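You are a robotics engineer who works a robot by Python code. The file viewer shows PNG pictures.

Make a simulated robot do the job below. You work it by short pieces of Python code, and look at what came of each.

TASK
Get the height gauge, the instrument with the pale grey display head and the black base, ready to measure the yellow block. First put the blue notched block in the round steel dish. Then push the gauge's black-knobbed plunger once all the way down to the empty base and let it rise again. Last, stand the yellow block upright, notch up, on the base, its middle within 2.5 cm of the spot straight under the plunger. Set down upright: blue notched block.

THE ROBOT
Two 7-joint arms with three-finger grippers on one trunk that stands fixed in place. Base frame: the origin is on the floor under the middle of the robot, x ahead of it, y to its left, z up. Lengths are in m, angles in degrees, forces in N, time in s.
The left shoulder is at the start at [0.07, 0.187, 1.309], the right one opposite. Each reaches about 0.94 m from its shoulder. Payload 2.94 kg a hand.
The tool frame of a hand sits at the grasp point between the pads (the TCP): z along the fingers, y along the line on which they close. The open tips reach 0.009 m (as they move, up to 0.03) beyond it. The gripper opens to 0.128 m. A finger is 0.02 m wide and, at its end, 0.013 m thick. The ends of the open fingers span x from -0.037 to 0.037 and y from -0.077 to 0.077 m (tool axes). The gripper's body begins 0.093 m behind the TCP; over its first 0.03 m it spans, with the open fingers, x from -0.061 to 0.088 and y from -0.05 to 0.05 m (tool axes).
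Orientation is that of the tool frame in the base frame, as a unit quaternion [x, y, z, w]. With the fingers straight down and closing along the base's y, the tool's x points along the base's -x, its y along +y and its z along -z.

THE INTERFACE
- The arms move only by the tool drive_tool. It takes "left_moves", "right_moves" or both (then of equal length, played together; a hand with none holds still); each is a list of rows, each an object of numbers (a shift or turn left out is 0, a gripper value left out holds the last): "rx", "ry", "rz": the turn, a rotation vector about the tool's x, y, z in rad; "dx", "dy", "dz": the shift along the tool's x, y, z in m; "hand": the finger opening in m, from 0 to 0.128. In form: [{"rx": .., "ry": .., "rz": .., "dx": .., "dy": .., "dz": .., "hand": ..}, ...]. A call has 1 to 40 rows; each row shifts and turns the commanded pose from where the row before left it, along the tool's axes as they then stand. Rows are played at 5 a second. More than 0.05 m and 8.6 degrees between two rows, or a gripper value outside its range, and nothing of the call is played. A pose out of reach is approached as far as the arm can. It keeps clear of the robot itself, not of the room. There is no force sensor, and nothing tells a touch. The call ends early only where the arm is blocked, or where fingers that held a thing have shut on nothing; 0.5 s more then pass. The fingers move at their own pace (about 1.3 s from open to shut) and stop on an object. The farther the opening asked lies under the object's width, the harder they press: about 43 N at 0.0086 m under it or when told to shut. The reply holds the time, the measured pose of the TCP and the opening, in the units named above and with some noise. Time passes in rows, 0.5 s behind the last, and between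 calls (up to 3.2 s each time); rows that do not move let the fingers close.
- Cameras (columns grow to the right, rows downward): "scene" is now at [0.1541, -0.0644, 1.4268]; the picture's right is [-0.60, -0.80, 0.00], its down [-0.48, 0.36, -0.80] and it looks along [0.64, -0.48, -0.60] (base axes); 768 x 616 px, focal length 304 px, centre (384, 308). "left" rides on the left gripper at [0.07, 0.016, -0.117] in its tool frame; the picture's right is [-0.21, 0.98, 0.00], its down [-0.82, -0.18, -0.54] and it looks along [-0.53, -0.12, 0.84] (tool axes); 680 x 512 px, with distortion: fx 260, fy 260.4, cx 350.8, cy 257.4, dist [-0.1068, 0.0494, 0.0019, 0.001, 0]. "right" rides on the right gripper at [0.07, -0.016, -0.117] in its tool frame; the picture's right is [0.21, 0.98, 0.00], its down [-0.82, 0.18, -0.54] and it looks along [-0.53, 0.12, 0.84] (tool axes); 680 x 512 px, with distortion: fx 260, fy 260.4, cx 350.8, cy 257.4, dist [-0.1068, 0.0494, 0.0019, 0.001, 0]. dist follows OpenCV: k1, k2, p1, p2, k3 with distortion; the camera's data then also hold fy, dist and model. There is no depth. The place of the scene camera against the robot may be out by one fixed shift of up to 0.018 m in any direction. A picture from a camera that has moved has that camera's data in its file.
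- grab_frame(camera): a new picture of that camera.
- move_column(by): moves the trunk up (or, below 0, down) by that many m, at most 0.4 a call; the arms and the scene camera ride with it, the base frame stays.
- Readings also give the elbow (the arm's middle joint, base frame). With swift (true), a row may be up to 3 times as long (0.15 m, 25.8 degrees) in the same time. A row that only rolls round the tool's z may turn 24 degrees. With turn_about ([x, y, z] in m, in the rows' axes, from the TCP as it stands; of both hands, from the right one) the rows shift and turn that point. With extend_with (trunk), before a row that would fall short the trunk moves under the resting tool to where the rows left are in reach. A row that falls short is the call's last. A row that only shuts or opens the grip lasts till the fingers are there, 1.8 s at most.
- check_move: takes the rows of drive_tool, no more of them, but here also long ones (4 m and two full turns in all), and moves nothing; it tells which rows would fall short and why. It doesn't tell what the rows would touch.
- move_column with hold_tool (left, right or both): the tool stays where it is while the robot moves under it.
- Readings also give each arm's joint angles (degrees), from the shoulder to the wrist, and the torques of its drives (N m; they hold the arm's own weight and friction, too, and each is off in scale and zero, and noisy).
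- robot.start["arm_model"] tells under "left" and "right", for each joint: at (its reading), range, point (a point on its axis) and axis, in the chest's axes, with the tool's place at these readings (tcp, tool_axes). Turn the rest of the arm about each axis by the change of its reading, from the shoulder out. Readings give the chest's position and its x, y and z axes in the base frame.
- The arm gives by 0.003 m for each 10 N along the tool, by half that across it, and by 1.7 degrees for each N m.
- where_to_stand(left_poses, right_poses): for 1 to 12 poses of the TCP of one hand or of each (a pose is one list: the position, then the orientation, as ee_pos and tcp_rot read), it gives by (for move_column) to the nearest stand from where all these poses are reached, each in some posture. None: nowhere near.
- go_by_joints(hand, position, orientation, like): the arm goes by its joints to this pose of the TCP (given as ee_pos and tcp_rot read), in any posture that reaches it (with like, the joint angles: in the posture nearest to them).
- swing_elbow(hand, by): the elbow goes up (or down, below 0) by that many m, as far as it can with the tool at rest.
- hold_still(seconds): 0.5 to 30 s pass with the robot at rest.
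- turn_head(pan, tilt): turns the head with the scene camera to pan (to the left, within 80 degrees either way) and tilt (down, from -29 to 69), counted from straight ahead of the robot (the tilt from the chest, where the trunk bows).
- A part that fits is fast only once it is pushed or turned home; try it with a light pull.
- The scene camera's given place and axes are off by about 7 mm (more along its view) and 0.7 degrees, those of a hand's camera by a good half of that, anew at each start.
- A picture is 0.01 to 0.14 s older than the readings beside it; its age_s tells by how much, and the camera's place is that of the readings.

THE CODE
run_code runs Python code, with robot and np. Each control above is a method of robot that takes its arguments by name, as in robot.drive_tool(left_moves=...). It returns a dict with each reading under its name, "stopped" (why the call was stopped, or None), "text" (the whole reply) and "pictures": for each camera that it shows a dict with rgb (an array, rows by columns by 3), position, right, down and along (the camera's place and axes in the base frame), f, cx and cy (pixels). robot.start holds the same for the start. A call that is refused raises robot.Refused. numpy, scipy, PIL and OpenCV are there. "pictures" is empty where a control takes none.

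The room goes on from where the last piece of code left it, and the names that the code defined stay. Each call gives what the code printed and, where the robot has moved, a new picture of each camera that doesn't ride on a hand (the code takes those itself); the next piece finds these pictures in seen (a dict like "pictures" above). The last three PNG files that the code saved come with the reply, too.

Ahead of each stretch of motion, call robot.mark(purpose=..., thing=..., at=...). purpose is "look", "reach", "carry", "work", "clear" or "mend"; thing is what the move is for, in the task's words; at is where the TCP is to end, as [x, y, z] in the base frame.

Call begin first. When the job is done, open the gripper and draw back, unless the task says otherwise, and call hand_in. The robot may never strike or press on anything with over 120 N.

Request:
begin()

```text
The code runs in /workdir/runs/start0.
clock: 0.0
left_ee_pos: [0.4139, -0.0001, 1.4822]
left_tcp_rot: [0.0, 1.0, 0.0, 0.0]
left_grip_width: 0.1281
left_joint angles: [149.3, 52.0, -71.8, 82.6, -48.0, 115.2, -103.8]
left_joint torques: [20.44, 4.81, 7.27, -3.59, 0.0, 0.14, -0.07]
left_elbow: [0.3203, 0.2799, 1.5594]
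right_ee_pos: [0.2902, -0.3935, 1.4827]
right_tcp_rot: [0.001, 1.0, -0.001, 0.001]
right_grip_width: 0.1281
right_joint angles: [152.6, 14.2, 72.4, 97.4, 40.2, 115.2, 79.1]
right_joint torques: [15.74, -0.35, -6.1, -7.34, 0.15, 0.07, -0.12]
right_elbow: [0.3221, -0.1001, 1.5568]
trunk travel left (down, up): [-0.486, 0.061]
chest position: [0.0282, -0.0001, 1.2833]
chest axes: [[0.9431, -0.0002, -0.3326], [0.0002, 1.0, 0.0], [0.3326, -0.0001, 0.9431]]
head pan, tilt: [-36.7, 37.1]
at 0 s; pictures: scene
```

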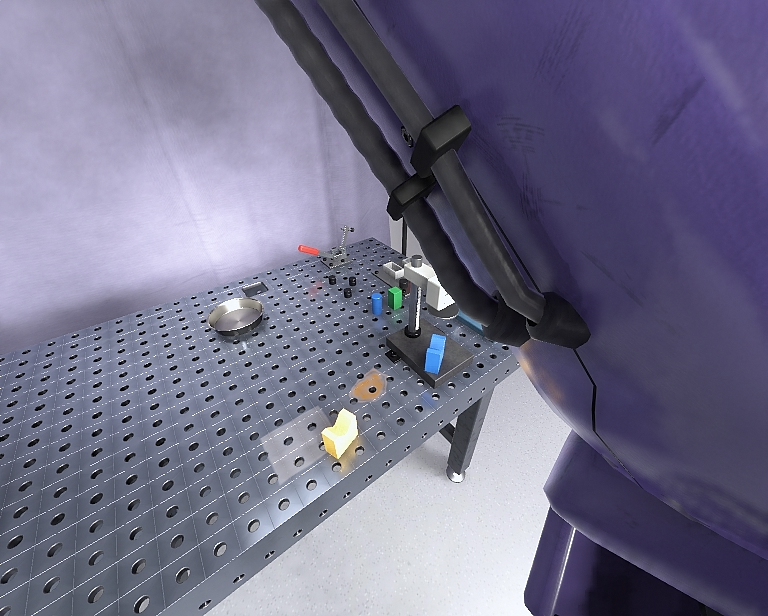

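```python
from PIL import Image
import cv2, json
print(robot.start.keys())
print(robot.start['arm_model'])
def save(p,name,scale=1,crop=None):
    im=Image.fromarray(p['rgb'])
    if crop: im=im.crop(crop)
    if scale!=1: im=im.resize((int(im.width*scale),int(im.height*scale)),Image.LANCZOS)
    im.save(name)
P0={}
for c in ['scene','left','right']:
    r=robot.grab_frame(camera=c)
    P0[c]=r['pictures'][c]
    print({k:v for k,v in P0[c].items() if k!='rgb'})
save(P0['scene'],'s.png',3,(190,200,550,490))
save(P0['left'],'l.png',1.5)
save(P0['right'],'r.png',1.5)
print(r['text'])
```

```text
dict_keys(['stopped', 'text', 'clock', 'left_ee_pos', 'left_tcp_rot', 'left_grip_width', 'left_joint angles', 'left_joint torques', 'left_elbow', 'right_ee_pos', 'right_tcp_rot', 'right_grip_width', 'right_joint angles', 'right_joint torques', 'right_elbow', 'trunk travel left (down, up)', 'chest position', 'chest axes', 'head pan, tilt', 'pictures', 'arm_model'])
{'left': {'at': [149.3, 51.99, -71.77, 82.6, -47.97, 115.16, -103.78], 'range': [[-66.0, 170.0], [-23.0, 147.0], [-147.0, 147.0], [2.0, 144.0], [-164.0, 164.0], [-115.0, 115.0], [-172.0, 172.0]], 'point': [[0.02, 0.1256, 0.0], [0.031, 0.1867, 0.0383], [0.0768, 0.2235, 0.1304], [0.1839, 0.2801, 0.3567], [0.2035, 0.1998, 0.4322], [0.2176, -0.001, 0.5403], [0.2359, -0.001, 0.4884]], 'axis': [[0.0, -0.9553, -0.2955], [-0.8598, -0.1509, 0.4878], [-0.4193, -0.3366, -0.8432], [0.9078, -0.1475, -0.3926], [-0.0617, 0.879, -0.4728], [0.9159, 0.2381, 0.3232], [-0.3328, 0.0002, 0.943]], 'slides': [False, False, False, False, False, False, False], 'tcp': [0.2968, -0.0011, 0.3158], 'tool_axes': [[-0.943, 0.0, -0.3328], [0.0001, 1.0, -0.0002], [0.3328, -0.0002, -0.943]]}, 'right': {'at': [152.55, 14.22, 72.36, 97.44, 40.22, 115.16, 79.12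], 'range': [[-66.0, 170.0], [-23.0, 147.0], [-147.0, 147.0], [2.0, 144.0], [-164.0, 164.0], [-115.0, 115.0], [-172.0, 172.0]], 'point': [[0.02, -0.1257, 0.0], [0.03, -0.1866, 0.0389], [0.0802, -0.1526, 0.1297], [0.1898, -0.1, 0.3558], [0.1704, -0.1893, 0.4205], [0.101, -0.3922, 0.4993], [0.1194, -0.3923, 0.4475]], 'axis': [[0.0, -0.9553, 0.2955], [0.8874, -0.1362, -0.4403], [0.4603, 0.3114, 0.8314], [0.8529, -0.4148, -0.3169], [-0.3037, -0.8881, 0.345], [0.9254, -0.1889, 0.3285], [0.3342, -0.0017, -0.9425]], 'slides': [False, False, False, False, False, False, False], 'tcp': [0.1806, -0.3926, 0.275], 'tool_axes': [[-0.9425, 0.0001, -0.3342], [0.0006, 1.0, -0.0016], [0.3342, -0.0017, -0.9425]]}}
{'position': array([ 0.1541, -0.0644,  1.4268]), 'right': array([-0.5982, -0.8013,  0.    ]), 'down': array([-0.4838,  0.3612, -0.7972]), 'along': array([ 0.6388, -0.4769, -0.6037]), 'f': 304.0, 'cx': 384.0, 'cy': 308.0, 'age_s': 0.076}
{'position': array([0.3424, 0.0147, 1.5984]), 'right': array([ 0.2144,  0.9768, -0.    ]), 'down': array([ 0.821 , -0.1802,  0.5417]), 'along': array([ 0.5292, -0.1162, -0.8405]), 'f': 260.0, 'cx': 350.8, 'cy': 257.4, 'fy': 260.4, 'dist': array([-0.1068,  0.0494,  0.0019,  0.001 ,  0.    ]), 'model': 'radial', 'age_s': 0.086}
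{'position': array([ 0.2193, -0.4066,  1.5998]), 'right': array([-0.2141,  0.9768, -0.0021]), 'down': array([0.821 , 0.1811, 0.5415]), 'along': array([ 0.5293,  0.1143, -0.8406]), 'f': 260.0, 'cx': 350.8, 'cy': 257.4, 'fy': 260.4, 'dist': array([-0.1068,  0.0494,  0.0019,  0.001 ,  0.    ]), 'model': 'radial', 'age_s': 0.088}
taken
at 0 s; pictures: s.png, l.png, r.png
```

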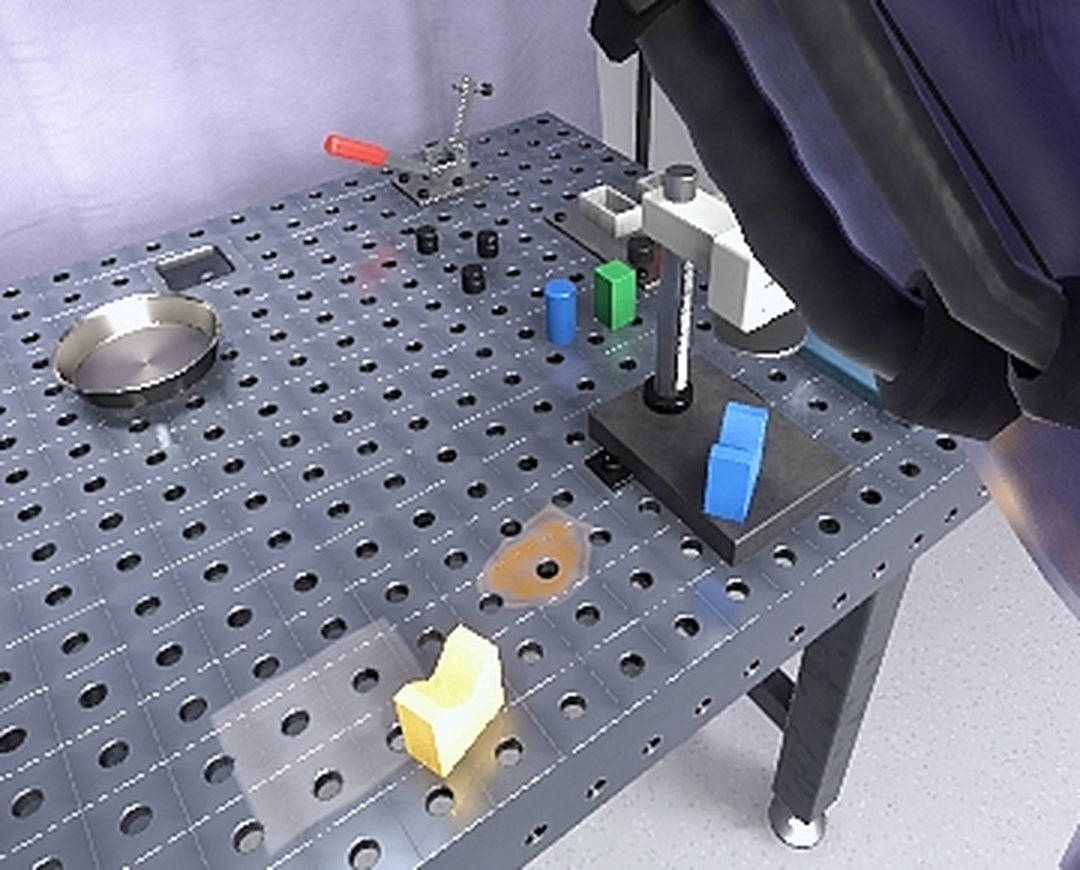

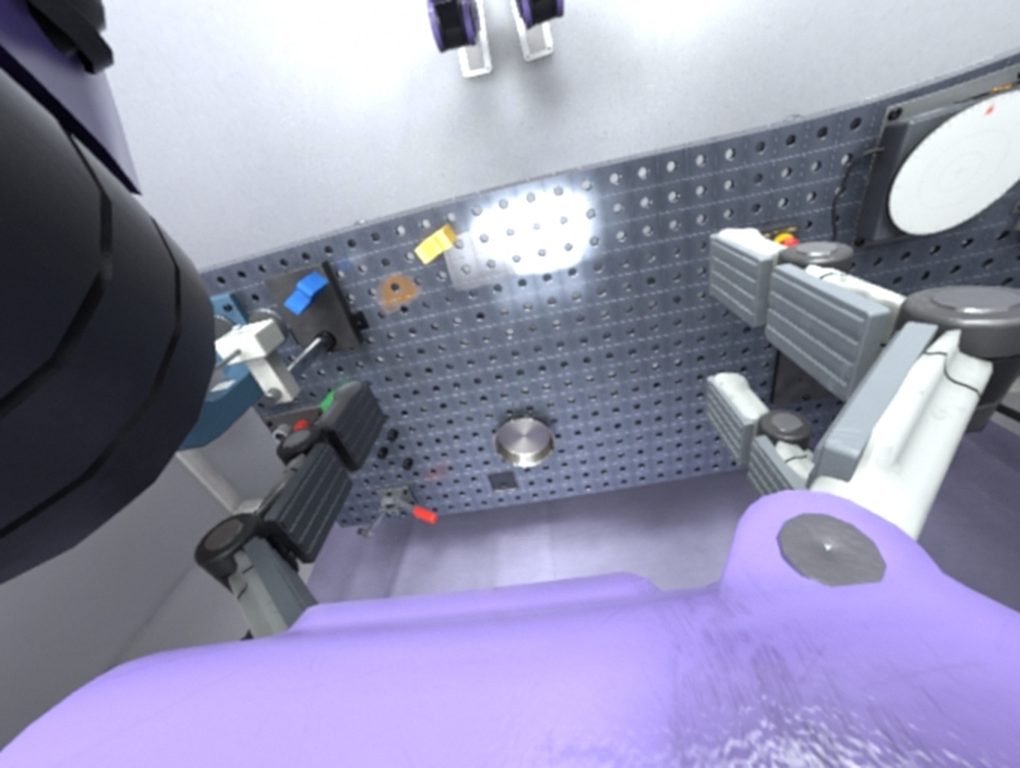

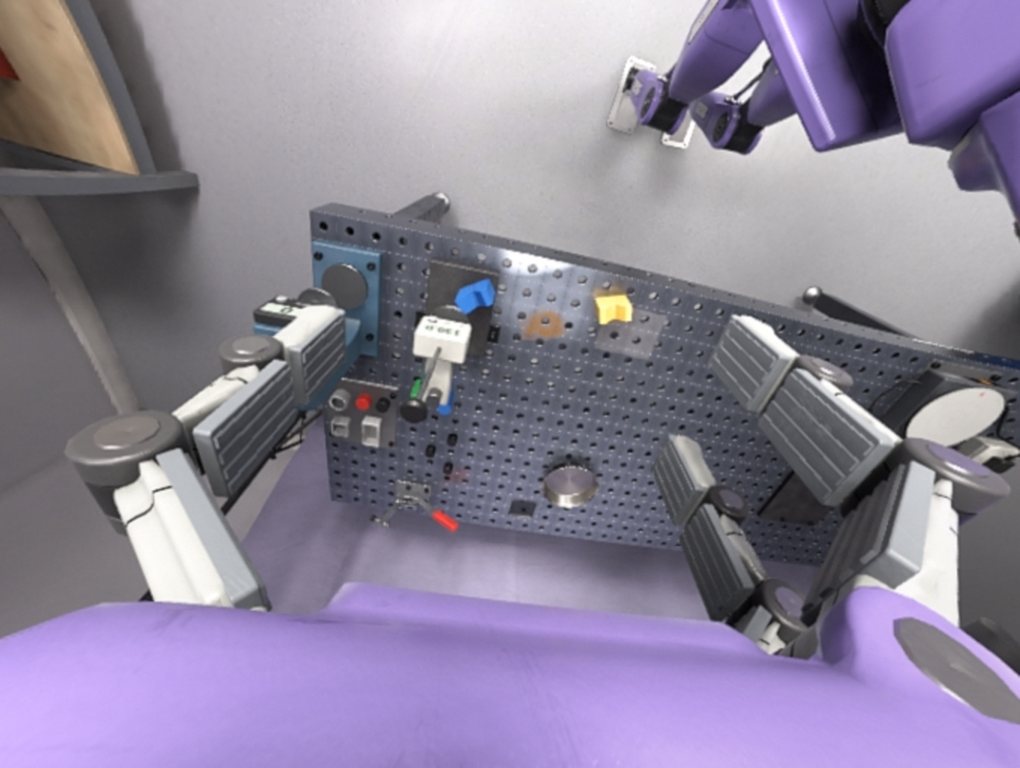

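```python
from PIL import ImageDraw
def zoom(p,name,crop,scale,step=10,pts=None):
    im=Image.fromarray(p['rgb']).crop(crop)
    im=im.resize((im.width*scale,im.height*scale),Image.BICUBIC)
    d=ImageDraw.Draw(im)
    for u in range((crop[0]//step+1)*step,crop[2],step):
        x=(u-crop[0]+.5)*scale; d.line([x,0,x,8],fill=(255,0,0)); d.text((x-8,9),str(u),fill=(255,0,0))
    for v in range((crop[1]//step+1)*step,crop[3],step):
        y=(v-crop[1]+.5)*scale; d.line([0,y,8,y],fill=(255,0,0)); d.text((9,y-5),str(v),fill=(255,0,0))
    if pts is not None:
        for X in pts:
            u,v=proj(p,X); x=(u-crop[0]+.5)*scale;y=(v-crop[1]+.5)*scale
            d.ellipse([x-2,y-2,x+2,y+2],fill=(255,0,255))
    im.save(name)
def K_(p): return np.array([[p['f'],0,p['cx']],[0,p.get('fy',p['f']),p['cy']],[0,0,1.]])
def ray(p,u,v):
    xy=cv2.undistortPointsIter(np.array([[[u,v]]],float),K_(p),np.array(p.get('dist',np.zeros(5)),float),None,None,(3,100,1e-9))[0,0]
    d=xy[0]*p['right']+xy[1]*p['down']+p['along']
    return np.array(p['position']),d/np.linalg.norm(d)
def proj(p,X):
    d=np.array(X,float)-p['position']
    c=np.array([d@p['right'],d@p['down'],d@p['along']])
    return cv2.projectPoints(c[None],np.zeros(3),np.zeros(3),K_(p),np.array(p.get('dist',np.zeros(5)),float))[0][0,0]
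def onz(p,u,v,z):
    o,d=ray(p,u,v); return o+d*(z-o[2])/d[2]
def tri(obs):
    A=np.zeros((3,3));b=np.zeros(3)
    for p,u,v in obs:
        o,d=ray(p,u,v);M=np.eye(3)-np.outer(d,d);A+=M;b+=M@o
    X=np.linalg.solve(A,b)
    return X,[np.round(proj(p,X)-[u,v],1) for p,u,v in obs]
np.set_printoptions(precision=4,suppress=True)
zoom(P0['scene'],'s.png',(310,240,490,470),5)
zoom(P0['left'],'l.png',(120,130,320,290),5)
zoom(P0['right'],'r.png',(240,160,440,300),5)
```

```text
at 0 s; pictures: s.png, l.png, r.png
```

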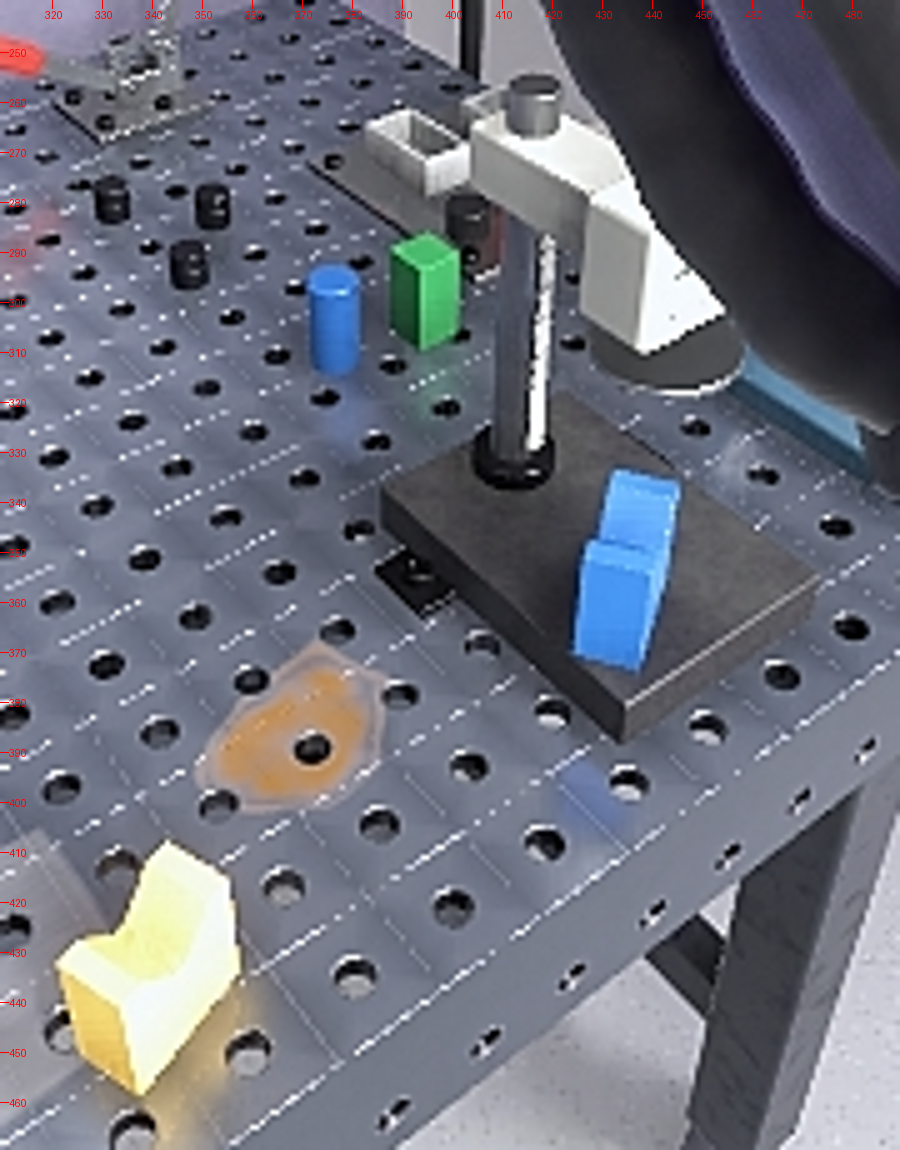

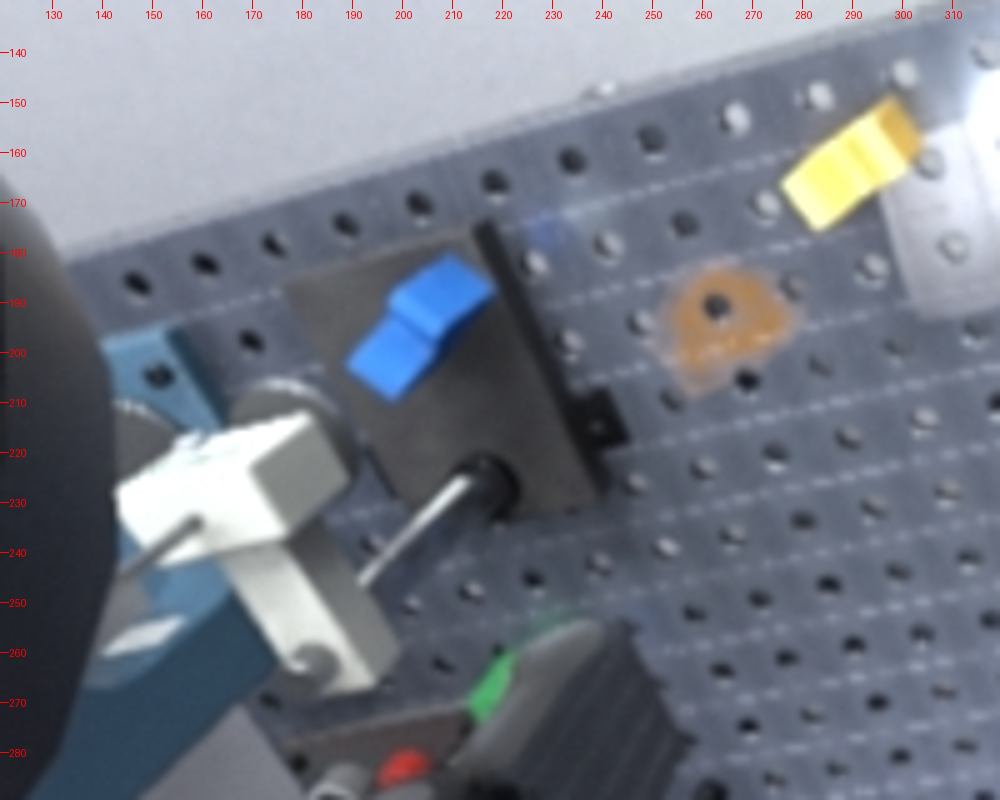

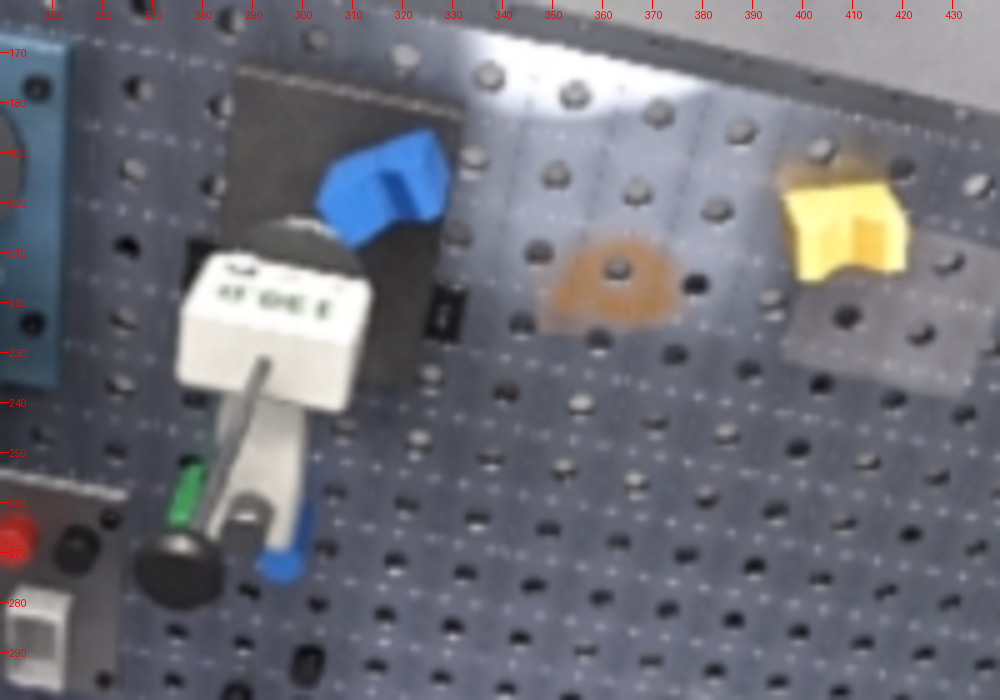

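```python
S,L,Rr=P0['scene'],P0['left'],P0['right']
pts={
'rusthole':[(S,372,389.3),(L,262.7,190.7),(Rr,363,213.2)],
'base_FL_top':[(S,434,380.7),(L,213.7,175),(Rr,332.5,181.5)],
'base_FR_top':[(S,473.3,355),(L,175.5,186.5),(Rr,286.5,173)],
'base_BL_top':[(S,385.5,337.5),(L,238,231)],
'coltop':[(S,416.3,256.7),(L,180.5,264),(Rr,288,266.5)],
'head rod':[(L,158.5,234),(Rr,292.2,232)],
'head top FL':[(L,169.3,221.5),(Rr,311.5,227),(S,438.5,285.5)],
'head top BL':[(L,176.5,237),(Rr,309,241.5),(S,427.5,278.5)],
'head bot FL':[(L,181,212),(Rr,314,216),(S,437.5,310)],
'head top FR':[(L,142.5,228),(Rr,276,221.5)],
'head bot FR':[(S,454.5,302),(Rr,282,210)],
'dish':[(S,236,315.5),(L,349.5,295),(Rr,380,324)],
'bluecyl top':[(S,376.3,295),(Rr,295.5,272.5)],
}
for k,o in pts.items(): print(k,*tri(o))
zoom(S,'s.png',(195,280,285,350),10,5)
zoom(L,'l.png',(315,265,385,325),12,5)
zoom(Rr,'r.png',(345,295,415,355),12,5)
```

```text
rusthole [ 0.5252 -0.3021  0.8524] [array([-1.7,  2.6]), array([-2.4,  0.7]), array([0.1, 0.7])]
base_FL_top [ 0.4401 -0.4117  0.8829] [array([-1.9,  3.6]), array([-3.5,  0.5]), array([0.2, 1.5])]
base_FR_top [ 0.4412 -0.5409  0.8841] [array([-2.8,  3.1]), array([-4.3,  0.2]), array([0.1, 1.1])]
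base_BL_top [ 0.6193 -0.4119  0.8871] [array([-1.5,  1.2]), array([-1.6,  0.5])]
coltop [ 0.588  -0.4728  1.1058] [array([-1.4,  4.9]), array([-5.2,  3.1]), array([1.7, 0.9])]
head rod [ 0.5053 -0.4787  1.0859] [array([-0.,  0.]), array([0., 0.])]
head top FL [ 0.4795 -0.4337  1.1031] [array([-5.4,  1.9]), array([1.3, 2.1]), array([-1.4,  5.3])]
head top BL [ 0.5154 -0.4363  1.103 ] [array([-4.5,  0.6]), array([0.3, 1.7]), array([-2.2,  3.8])]
head bot FL [ 0.4785 -0.4371  1.0465] [array([-4.1,  0.9]), array([0.5, 1.5]), array([-1.8,  3.7])]
head top FR [ 0.4877 -0.5168  1.0785] [array([-0.1,  1.3]), array([ 0.6, -1.2])]
head bot FR [ 0.4886 -0.5138  1.0323] [array([2.5, 1.6]), array([0.6, 2.7])]
dish [ 0.9526 -0.1284  0.8821] [array([-1.1,  1.2]), array([-1.1,  0.7]), array([0.2, 0.1])]
bluecyl top [ 0.7375 -0.4751  0.9311] [array([0.7, 0.6]), array([0.2, 0.8])]
at 0 s; pictures: s.png, l.png, r.png
```

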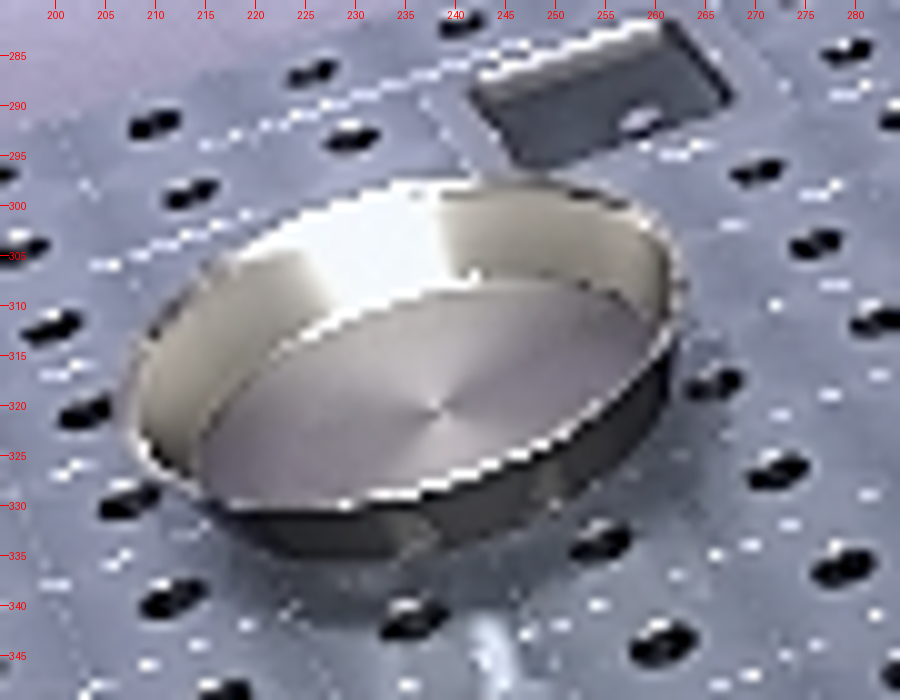

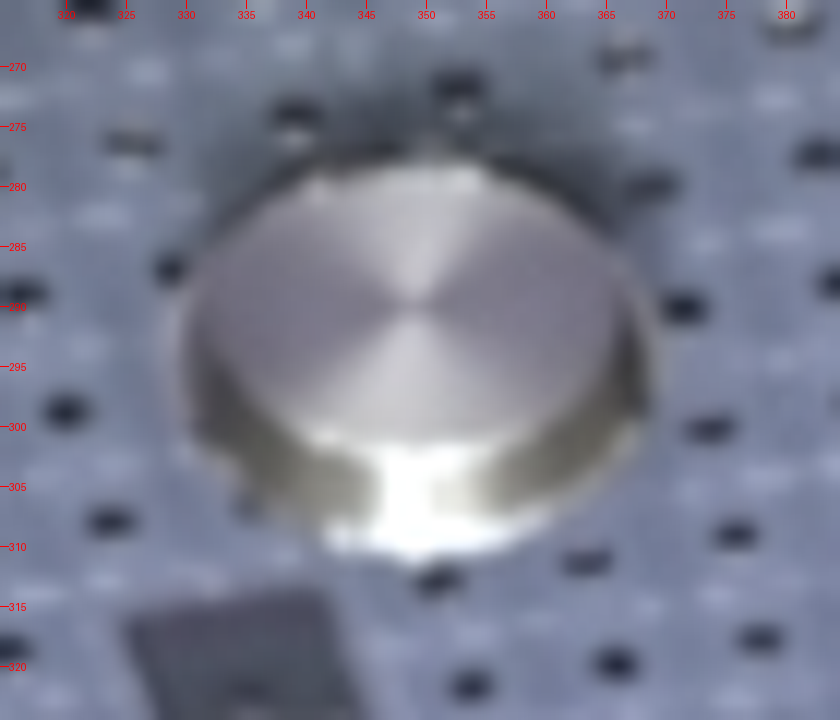

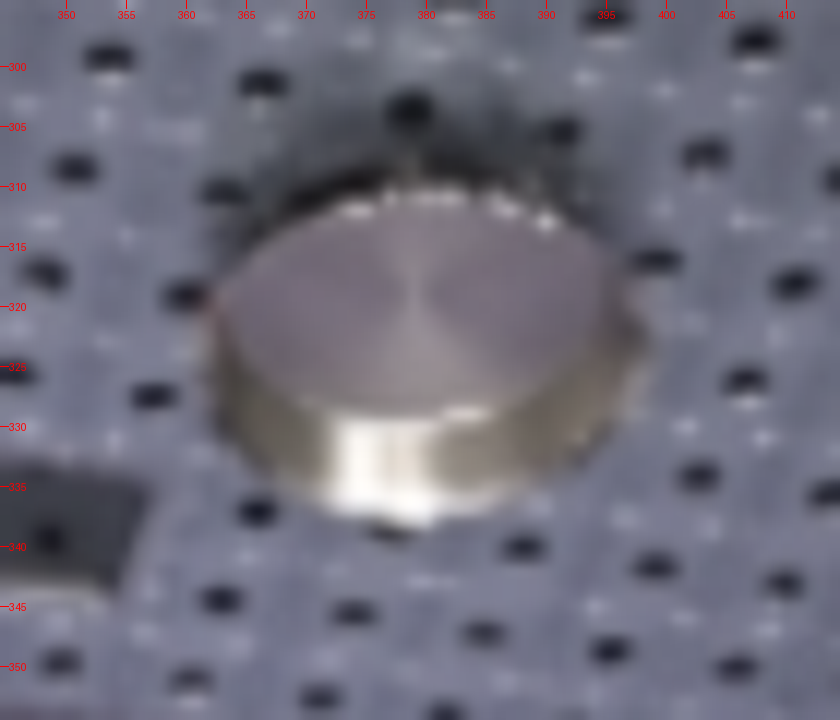

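```python
print(tri([(S,238.3,320.5),(L,349,290),(Rr,379,319)]))
print(tri([(L,349,290),(Rr,379,319)]))
for k,o in pts.items():
    o2=[x for x in o if x[0] is not S]
    if len(o2)==2: print(k,*tri(o2))
def projN(p,X):
    d=np.array(X,float).reshape(-1,3)-p['position']
    c=np.stack([d@p['right'],d@p['down'],d@p['along']],1)
    return cv2.projectPoints(c,np.zeros(3),np.zeros(3),K_(p),np.array(p.get('dist',np.zeros(5)),float))[0][:,0]
def ortho(p,z,xr=(0.35,1.2),yr=(-0.85,0.25),res=0.001,name=None):
    xs=np.arange(xr[1],xr[0],-res); ys=np.arange(yr[1],yr[0],-res)
    X,Y=np.meshgrid(xs,ys,indexing='ij')
    uv=projN(p,np.stack([X.ravel(),Y.ravel(),np.full(X.size,z)],1)).reshape(*X.shape,2).astype(np.float32)
    im=cv2.remap(p['rgb'],uv[...,0],uv[...,1],cv2.INTER_CUBIC)
    if name:
        I=Image.fromarray(im);d=ImageDraw.Draw(I)
        st=0.05 if xr[1]-xr[0]>0.3 else 0.01
        for x in np.arange(np.ceil(xr[0]/st)*st,xr[1],st):
            r=(xr[1]-x)/res; d.line([0,r,10,r],fill=(255,0,0)); d.text((11,r-5),'%.2f'%x,fill=(255,0,0))
        for y in np.arange(np.ceil(yr[0]/st)*st,yr[1],st):
            c=(yr[1]-y)/res; d.line([c,0,c,10],fill=(255,0,0)); d.text((c-12,11),'%.2f'%y,fill=(255,0,0))
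        I.save(name)
    return im
for p,n in [(S,'s.png'),(L,'l.png'),(Rr,'r.png')]: ortho(p,0.845,name=n)
```

```text
(array([ 0.9477, -0.1301,  0.8624]), [array([-0.3,  2.1]), array([-1.4,  1.3]), array([0.6, 0.5])])
(array([ 0.9582, -0.1276,  0.8468]), [array([-0. ,  0.5]), array([ 0.2, -0.4])])
rusthole [ 0.5288 -0.3008  0.8374] [array([-0. ,  0.2]), array([ 0.1, -0.1])]
base_FL_top [ 0.4434 -0.4132  0.8617] [array([-0. , -0.3]), array([-0.1,  0.3])]
base_FR_top [ 0.4465 -0.5462  0.8597] [array([-0. , -0.2]), array([-0.1,  0.2])]
coltop [ 0.5977 -0.4787  1.0841] [array([-0.2,  1.6]), array([ 0.7, -1.5])]
head rod [ 0.5053 -0.4787  1.0859] [array([-0.,  0.]), array([0., 0.])]
head top FL [ 0.485  -0.4381  1.0822] [array([-0. ,  0.4]), array([ 0.2, -0.3])]
head top BL [ 0.5214 -0.4387  1.0871] [array([-0. , -0.2]), array([-0.1,  0.3])]
head bot FL [ 0.4831 -0.4397  1.0293] [array([-0.,  0.]), array([0., 0.])]
head top FR [ 0.4877 -0.5168  1.0785] [array([-0.1,  1.3]), array([ 0.6, -1.2])]
dish [ 0.9593 -0.1257  0.8735] [array([-0. ,  0.4]), array([ 0.1, -0.3])]
at 0 s; pictures: s.png, l.png, r.png
```

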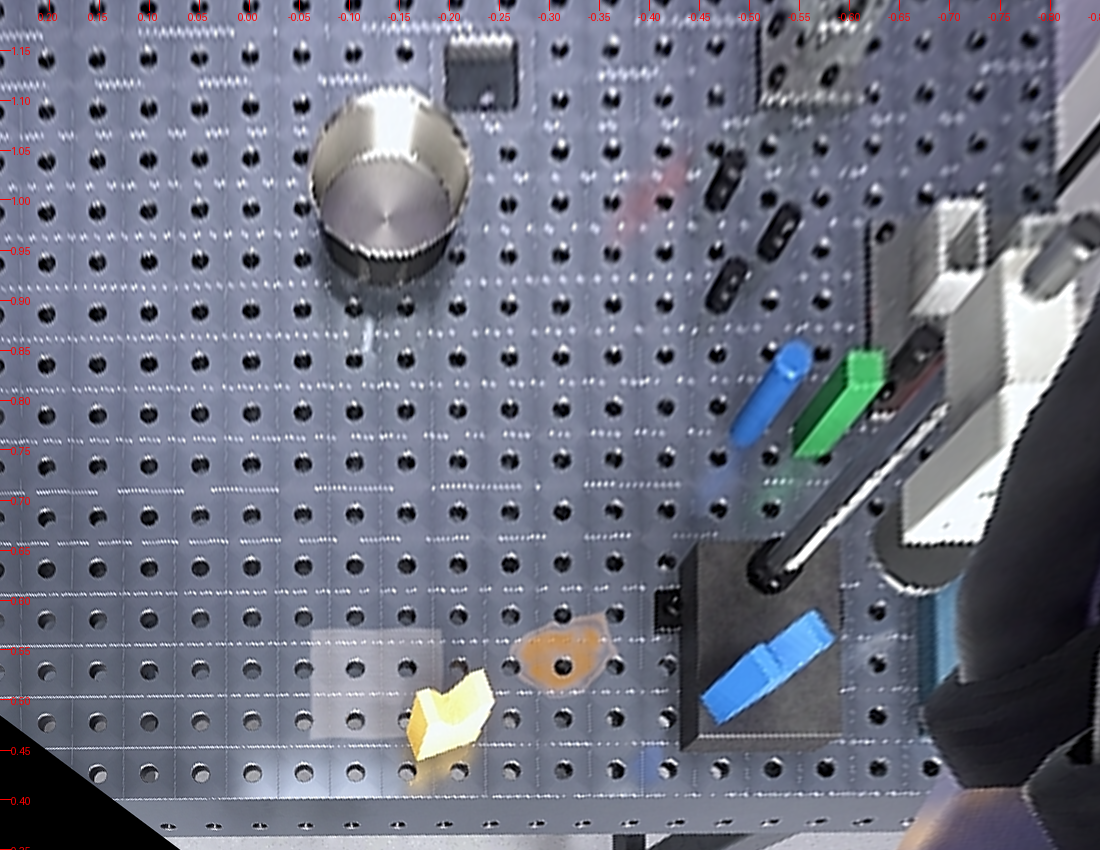

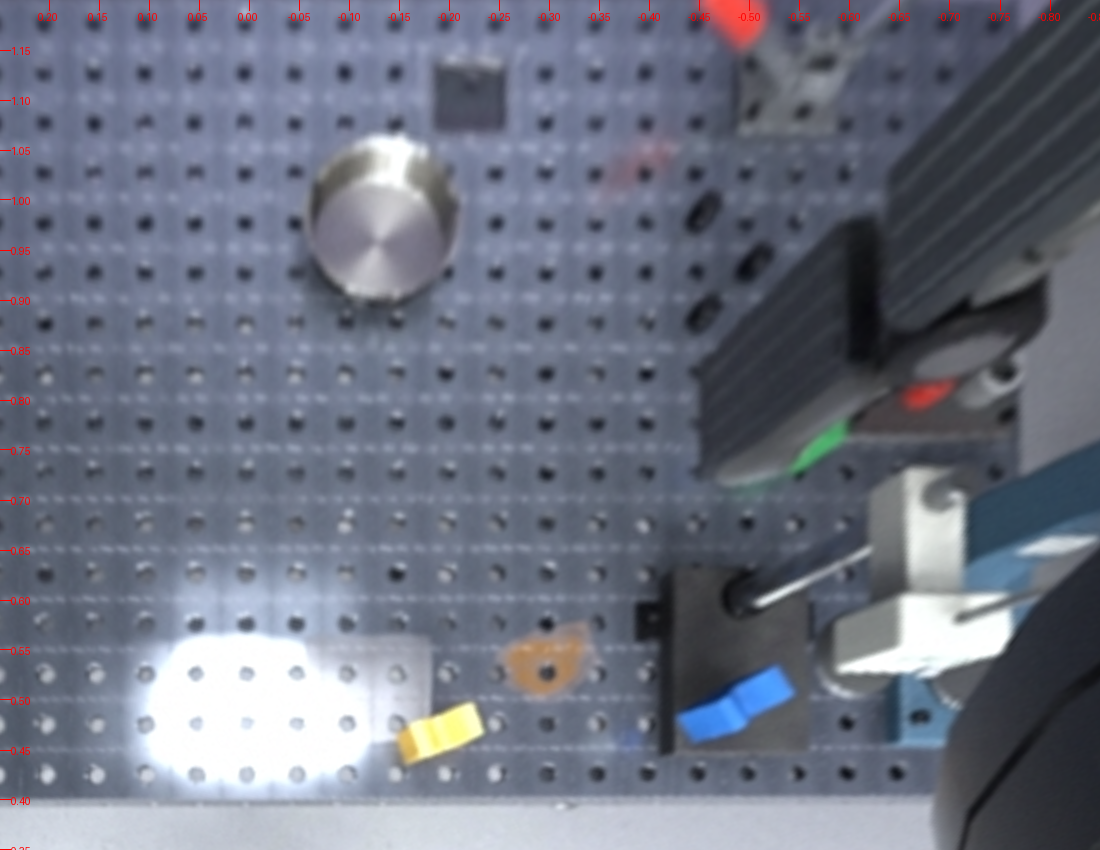

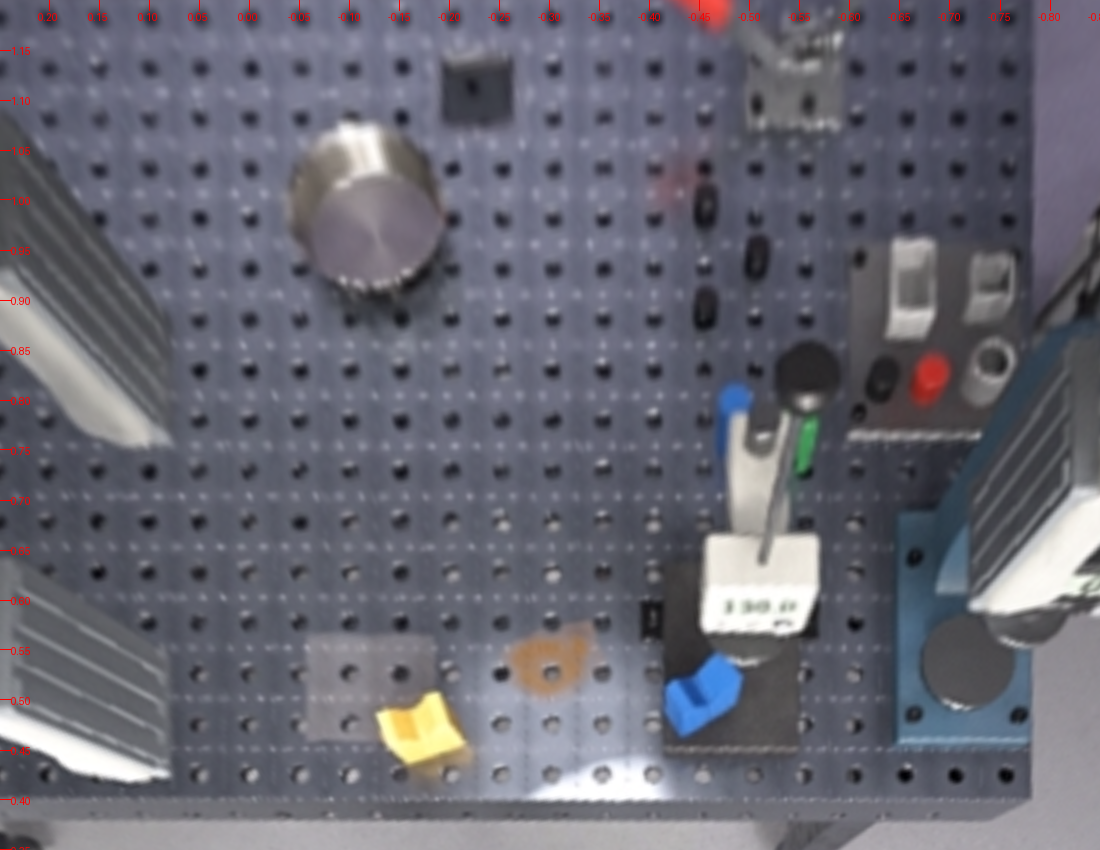

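```python
from scipy.optimize import least_squares
from scipy.spatial.transform import Rotation as Ro
ZT=0.845
def adj(p,x):
    q=dict(p);R=Ro.from_rotvec(x[3:6]).as_matrix()
    q['position']=p['position']+x[:3]
    for k in('right','down','along'): q[k]=R@p[k]
    return q
def find_holes(p,search=0.010,xmax=1.18):
    res=0.0005;out=[]
    g=cv2.cvtColor(p['rgb'],cv2.COLOR_RGB2GRAY).astype(np.float32)
    n=int(0.022/res);a=np.arange(-n,n+1)*res
    A,B=np.meshgrid(a,a,indexing='ij')
    m=int(0.0125/res);k=np.arange(-m,m+1)*res;KA,KB=np.meshgrid(k,k,indexing='ij');rr=np.hypot(KA,KB)
    ker=((rr<0.008)&(rr>0.003))/((rr<0.008)&(rr>0.003)).sum()-((rr>0.009)&(rr<0.0125))/((rr>0.009)&(rr<0.0125)).sum()
    for x in np.arange(0.425,xmax,0.05):
        for y in np.arange(-0.75,0.6,0.05):
            d=np.array([x,y,ZT])-p['position']
            if d@p['along']/np.linalg.norm(d)<0.55: continue
            u,v=proj(p,[x,y,ZT])
            if not(10<u<g.shape[1]-10 and 10<v<g.shape[0]-10): continue
            uv=projN(p,np.stack([x+A.ravel(),y+B.ravel(),np.full(A.size,ZT)],1)).reshape(*A.shape,2).astype(np.float32)
            im=cv2.remap(g,uv[...,0],uv[...,1],cv2.INTER_CUBIC)
            col=np.median(cv2.remap(p['rgb'],uv[...,0],uv[...,1],cv2.INTER_LINEAR).reshape(-1,3),0)
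            if not(1.08<col[2]/max(col[0],1)<1.45 and col[1]>col[0]-3 and 55<col[1]<190): continue
            e=np.minimum(np.abs(im-np.median(im)),30).astype(np.float32)
            s=cv2.filter2D(e,-1,ker.astype(np.float32)); s[np.hypot(A,B)>search]=-99
            i,j=np.unravel_index(s.argmax(),s.shape)
            if s[i,j]<10 or e[np.hypot(A-a[i],B-a[j])>0.013].mean()>8: continue
            out.append(([x,y,ZT],uv[i,j]))
    return np.array([o[0] for o in out]),np.array([o[1] for o in out])
def calib(p,x0=None,verbose=True):
    x=np.zeros(6) if x0 is None else np.array(x0,float)
    for s in(0.011,0.007,0.004):
        X,uv=find_holes(adj(p,x),s)
        f=least_squares(lambda x:(projN(adj(p,x),X)-uv).ravel(),x,loss='cauchy',f_scale=0.6);x=f.x
    if verbose: print(len(X),'holes; shift',x[:3],'rot deg',np.degrees(x[3:]),'med res',np.median(np.abs(f.fun)))
    return adj(p,x),x
Lc,xl=calib(L);Rc,xr_=calib(Rr)
# scene initial guess from 4 holes
XX=np.array([[0.525,-0.3,ZT],[0.425,0.0,ZT],[0.425,-0.6,ZT],[1.025,-0.3,ZT],[1.025,0.2,ZT],[0.525,0.2,ZT]])
seenpts=np.array([[0.534,-0.313,ZT],[0.427,-0.002,ZT],[0.432,-0.628,ZT],[1.047,-0.311,ZT],[1.040,0.204,ZT],[0.530,0.203,ZT]])
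uv=projN(S,seenpts)
x0=least_squares(lambda x:(projN(adj(S,x),XX)-uv).ravel(),np.zeros(6)).x
Sc,xs_=calib(S,x0)
mp={id(S):Sc,id(L):Lc,id(Rr):Rc}
for k,o in pts.items(): print(k,*tri([(mp[id(p)],u,v) for p,u,v in o]))
print(tri([(Sc,238.3,320.5),(Lc,349,290),(Rc,379,319)]))
zoom(S,'s.png',(410,320,465,385),15,5)
zoom(L,'l.png',(175,165,230,220),15,5)
zoom(Rr,'r.png',(290,170,345,225),15,5)
```

```text
202 holes; shift [ 0.0003 -0.     -0.0019] rot deg [-0.2209 -0.0082 -0.1937] med res 0.1610953374490407
211 holes; shift [ 0.0023  0.0009 -0.0085] rot deg [ 0.1125 -0.0584  0.1203] med res 0.1354983580436624
189 holes; shift [ 0.0012 -0.0009 -0.0225] rot deg [ 0.5563 -0.4453 -0.1621] med res 0.15963946616818703
rusthole [ 0.5255 -0.3003  0.8446] [array([-0.1, -0.3]), array([ 0.1, -0.1]), array([-0.1, -0.1])]
base_FL_top [ 0.4412 -0.4099  0.8728] [array([0.3, 0.2]), array([-0. , -0.2]), array([-0. ,  0.5])]
base_FR_top [ 0.4429 -0.5402  0.8713] [array([-0.4, -0.4]), array([ 0. , -0.4]), array([-0.3, -0.1])]
base_BL_top [ 0.6259 -0.4186  0.8654] [array([ 1. , -0.9]), array([ 1.1, -0.3])]
coltop [ 0.5906 -0.474   1.0927] [array([-0.4,  0.6]), array([-0.8,  1.1]), array([ 0.5, -0.7])]
head rod [ 0.5011 -0.4744  1.0923] [array([-0. , -0.4]), array([-0.2,  0.4])]
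head top FL [ 0.4812 -0.4343  1.09  ] [array([-0.4,  0.3]), array([0.2, 0.4]), array([0.2, 0.6])]
head top BL [ 0.5172 -0.4369  1.0902] [array([ 0.1, -1.1]), array([-0.7, -0. ]), array([-0.9, -0.8])]
head bot FL [ 0.48   -0.4369  1.034 ] [array([ 0.3, -0.4]), array([-0.2, -0. ]), array([-0.1, -0.5])]
head top FR [ 0.4835 -0.5113  1.0858] [array([-0.1,  0.9]), array([ 0.4, -0.8])]
head bot FR [ 0.4978 -0.5157  1.0048] [array([1.4, 0.9]), array([0.3, 1.5])]
dish [ 0.9518 -0.1282  0.8758] [array([-0.9, -1. ]), array([ 0.2, -0.6]), array([-0.5, -0.4])]
bluecyl top [ 0.7489 -0.4747  0.9071] [array([-0.2, -0.2]), array([-0.1, -0.2])]
(array([ 0.9469, -0.1299,  0.8563]), [array([-0.,  0.]), array([-0.,  0.]), array([0., 0.])])
at 0 s; pictures: s.png, l.png, r.png
```

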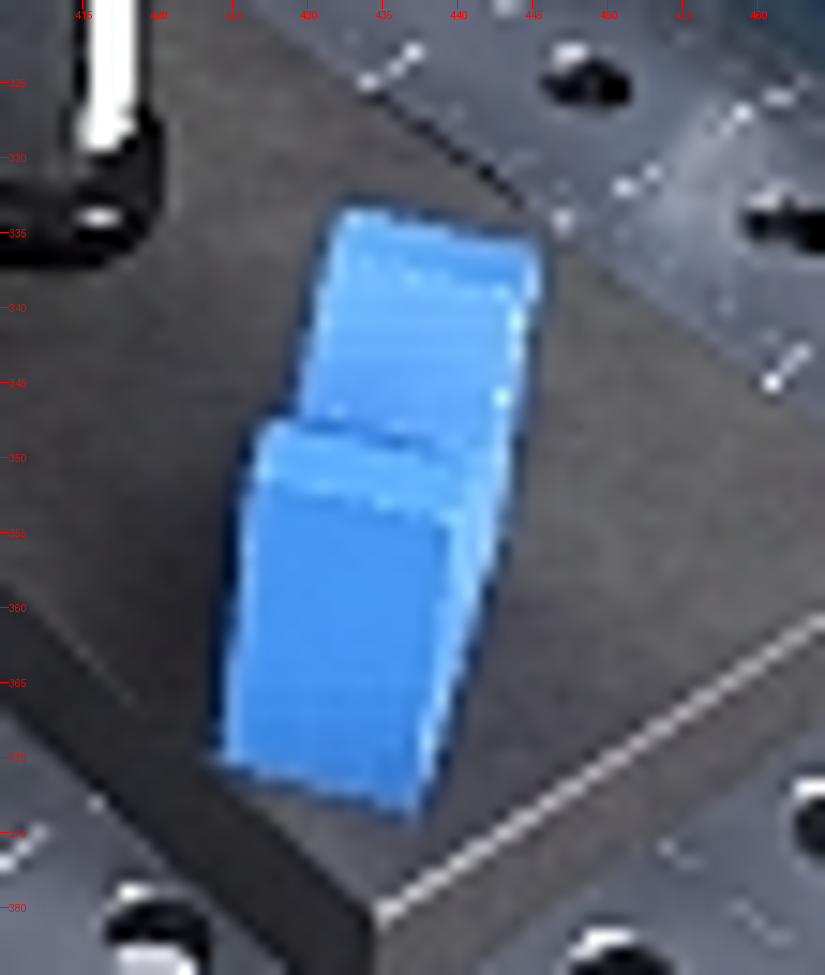

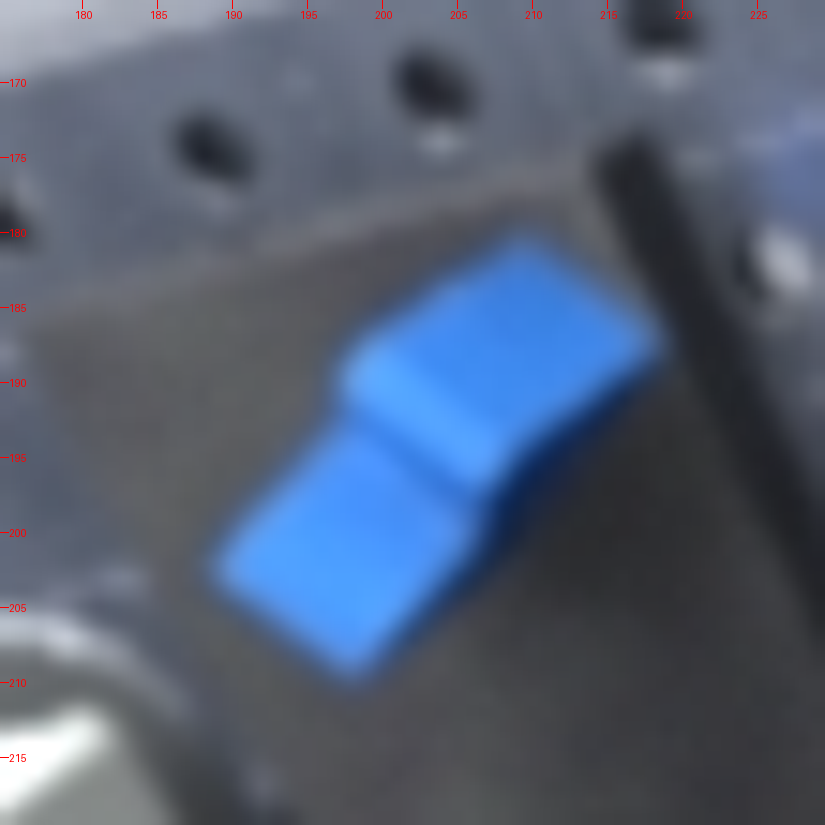

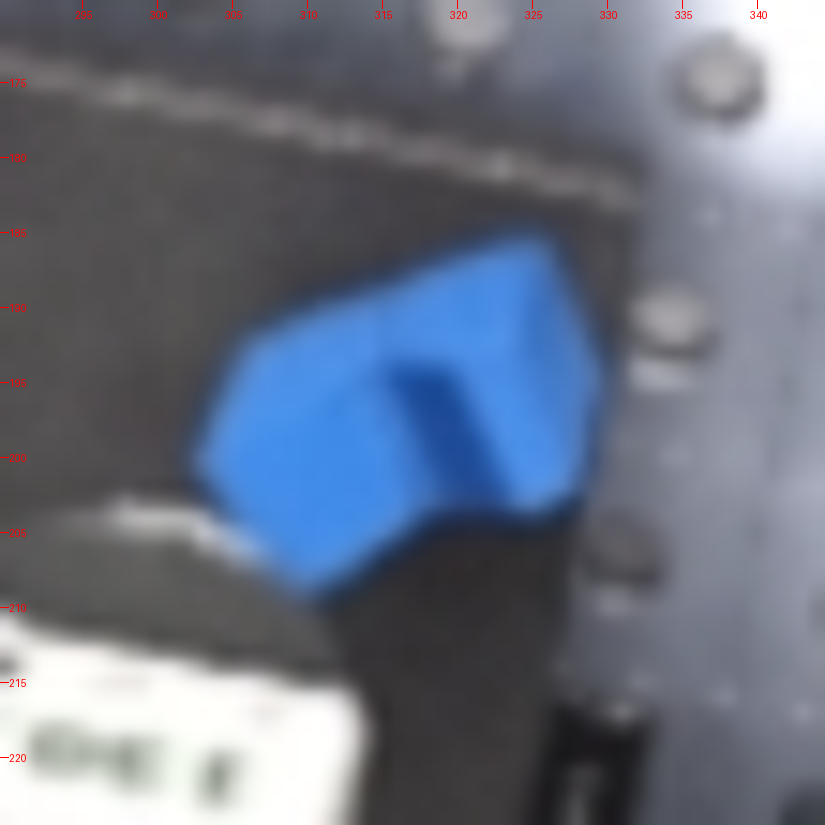

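```python
ZT=0.85
up=np.array([0,0,.005,0,0,0]); xl=xl+up;xr_=xr_+up;xs_=xs_+up
Lc,Rc,Sc=adj(L,xl),adj(Rr,xr_),adj(S,xs_)
def corner(x,a,b,c):
    cx,cy,z0,th,Ln,W,H=x
    e=np.array([np.cos(th),np.sin(th),0]);n=np.array([-np.sin(th),np.cos(th),0])
    return np.array([cx,cy,z0])+a*Ln/2*e+b*W/2*n+[0,0,c*H]
# blue: e points (+x,-y); n points (+x,+y)
obsB=[(Sc,(-1,1,0),424,370.5),(Sc,(-1,-1,0),437.2,373.7),(Sc,(-1,1,1),426,351.3),(Sc,(-1,-1,1),439.8,354),(Sc,(1,1,1),432,333.2),(Sc,(1,-1,1),445.4,335.6),
(Lc,(-1,1,0),218.8,187.3),(Lc,(-1,-1,0),209.6,180),(Lc,(1,1,1),198,210.3),(Lc,(1,-1,1),188.3,202.7),(Lc,(-1,-1,1),199,187),(Lc,(-1,1,1),208.5,194.7),
(Rc,(-1,-1,0),325.7,184.7),(Rc,(-1,1,0),330,194),(Rc,(-1,1,1),328,203),(Rc,(1,1,1),309.3,210),(Rc,(1,-1,1),302.3,200.3),(Rc,(1,-1,0),305.7,192)]
def fitblock(obs,x0):
    f=least_squares(lambda x:np.concatenate([proj(p,corner(x,*c))-[u,v] for p,c,u,v in obs]),x0)
    print(f.x,np.degrees(f.x[3]),np.round(f.fun,1));return f.x
B=fitblock(obsB,[0.48,-0.45,0.875,-1,0.06,0.03,0.05])
zoom(S,'s.png',(310,400,370,465),14,5)
zoom(L,'l.png',(265,140,315,185),16,5)
zoom(Rr,'r.png',(385,185,435,225),16,5)
```

```text
[ 0.4808 -0.4446  0.8796 -0.9849  0.0605  0.0307  0.0629] -56.43261512458367 [-0.4 -0.2 -0.2 -0.  -0.5 -0.8 -0.  -0.2 -0.3 -0.6 -0.4 -0.1 -0.1 -0.3
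 -0.1 -0.1  0.7 -0.7  0.5 -0.1 -0.4 -0.2  0.1 -0.4 -0.2 -0.4 -0.2  0.1
  0.2 -1.  -1.7 -0.2  0.3 -0.6  0.4 -0. ]
at 0 s; pictures: s.png, l.png, r.png
```

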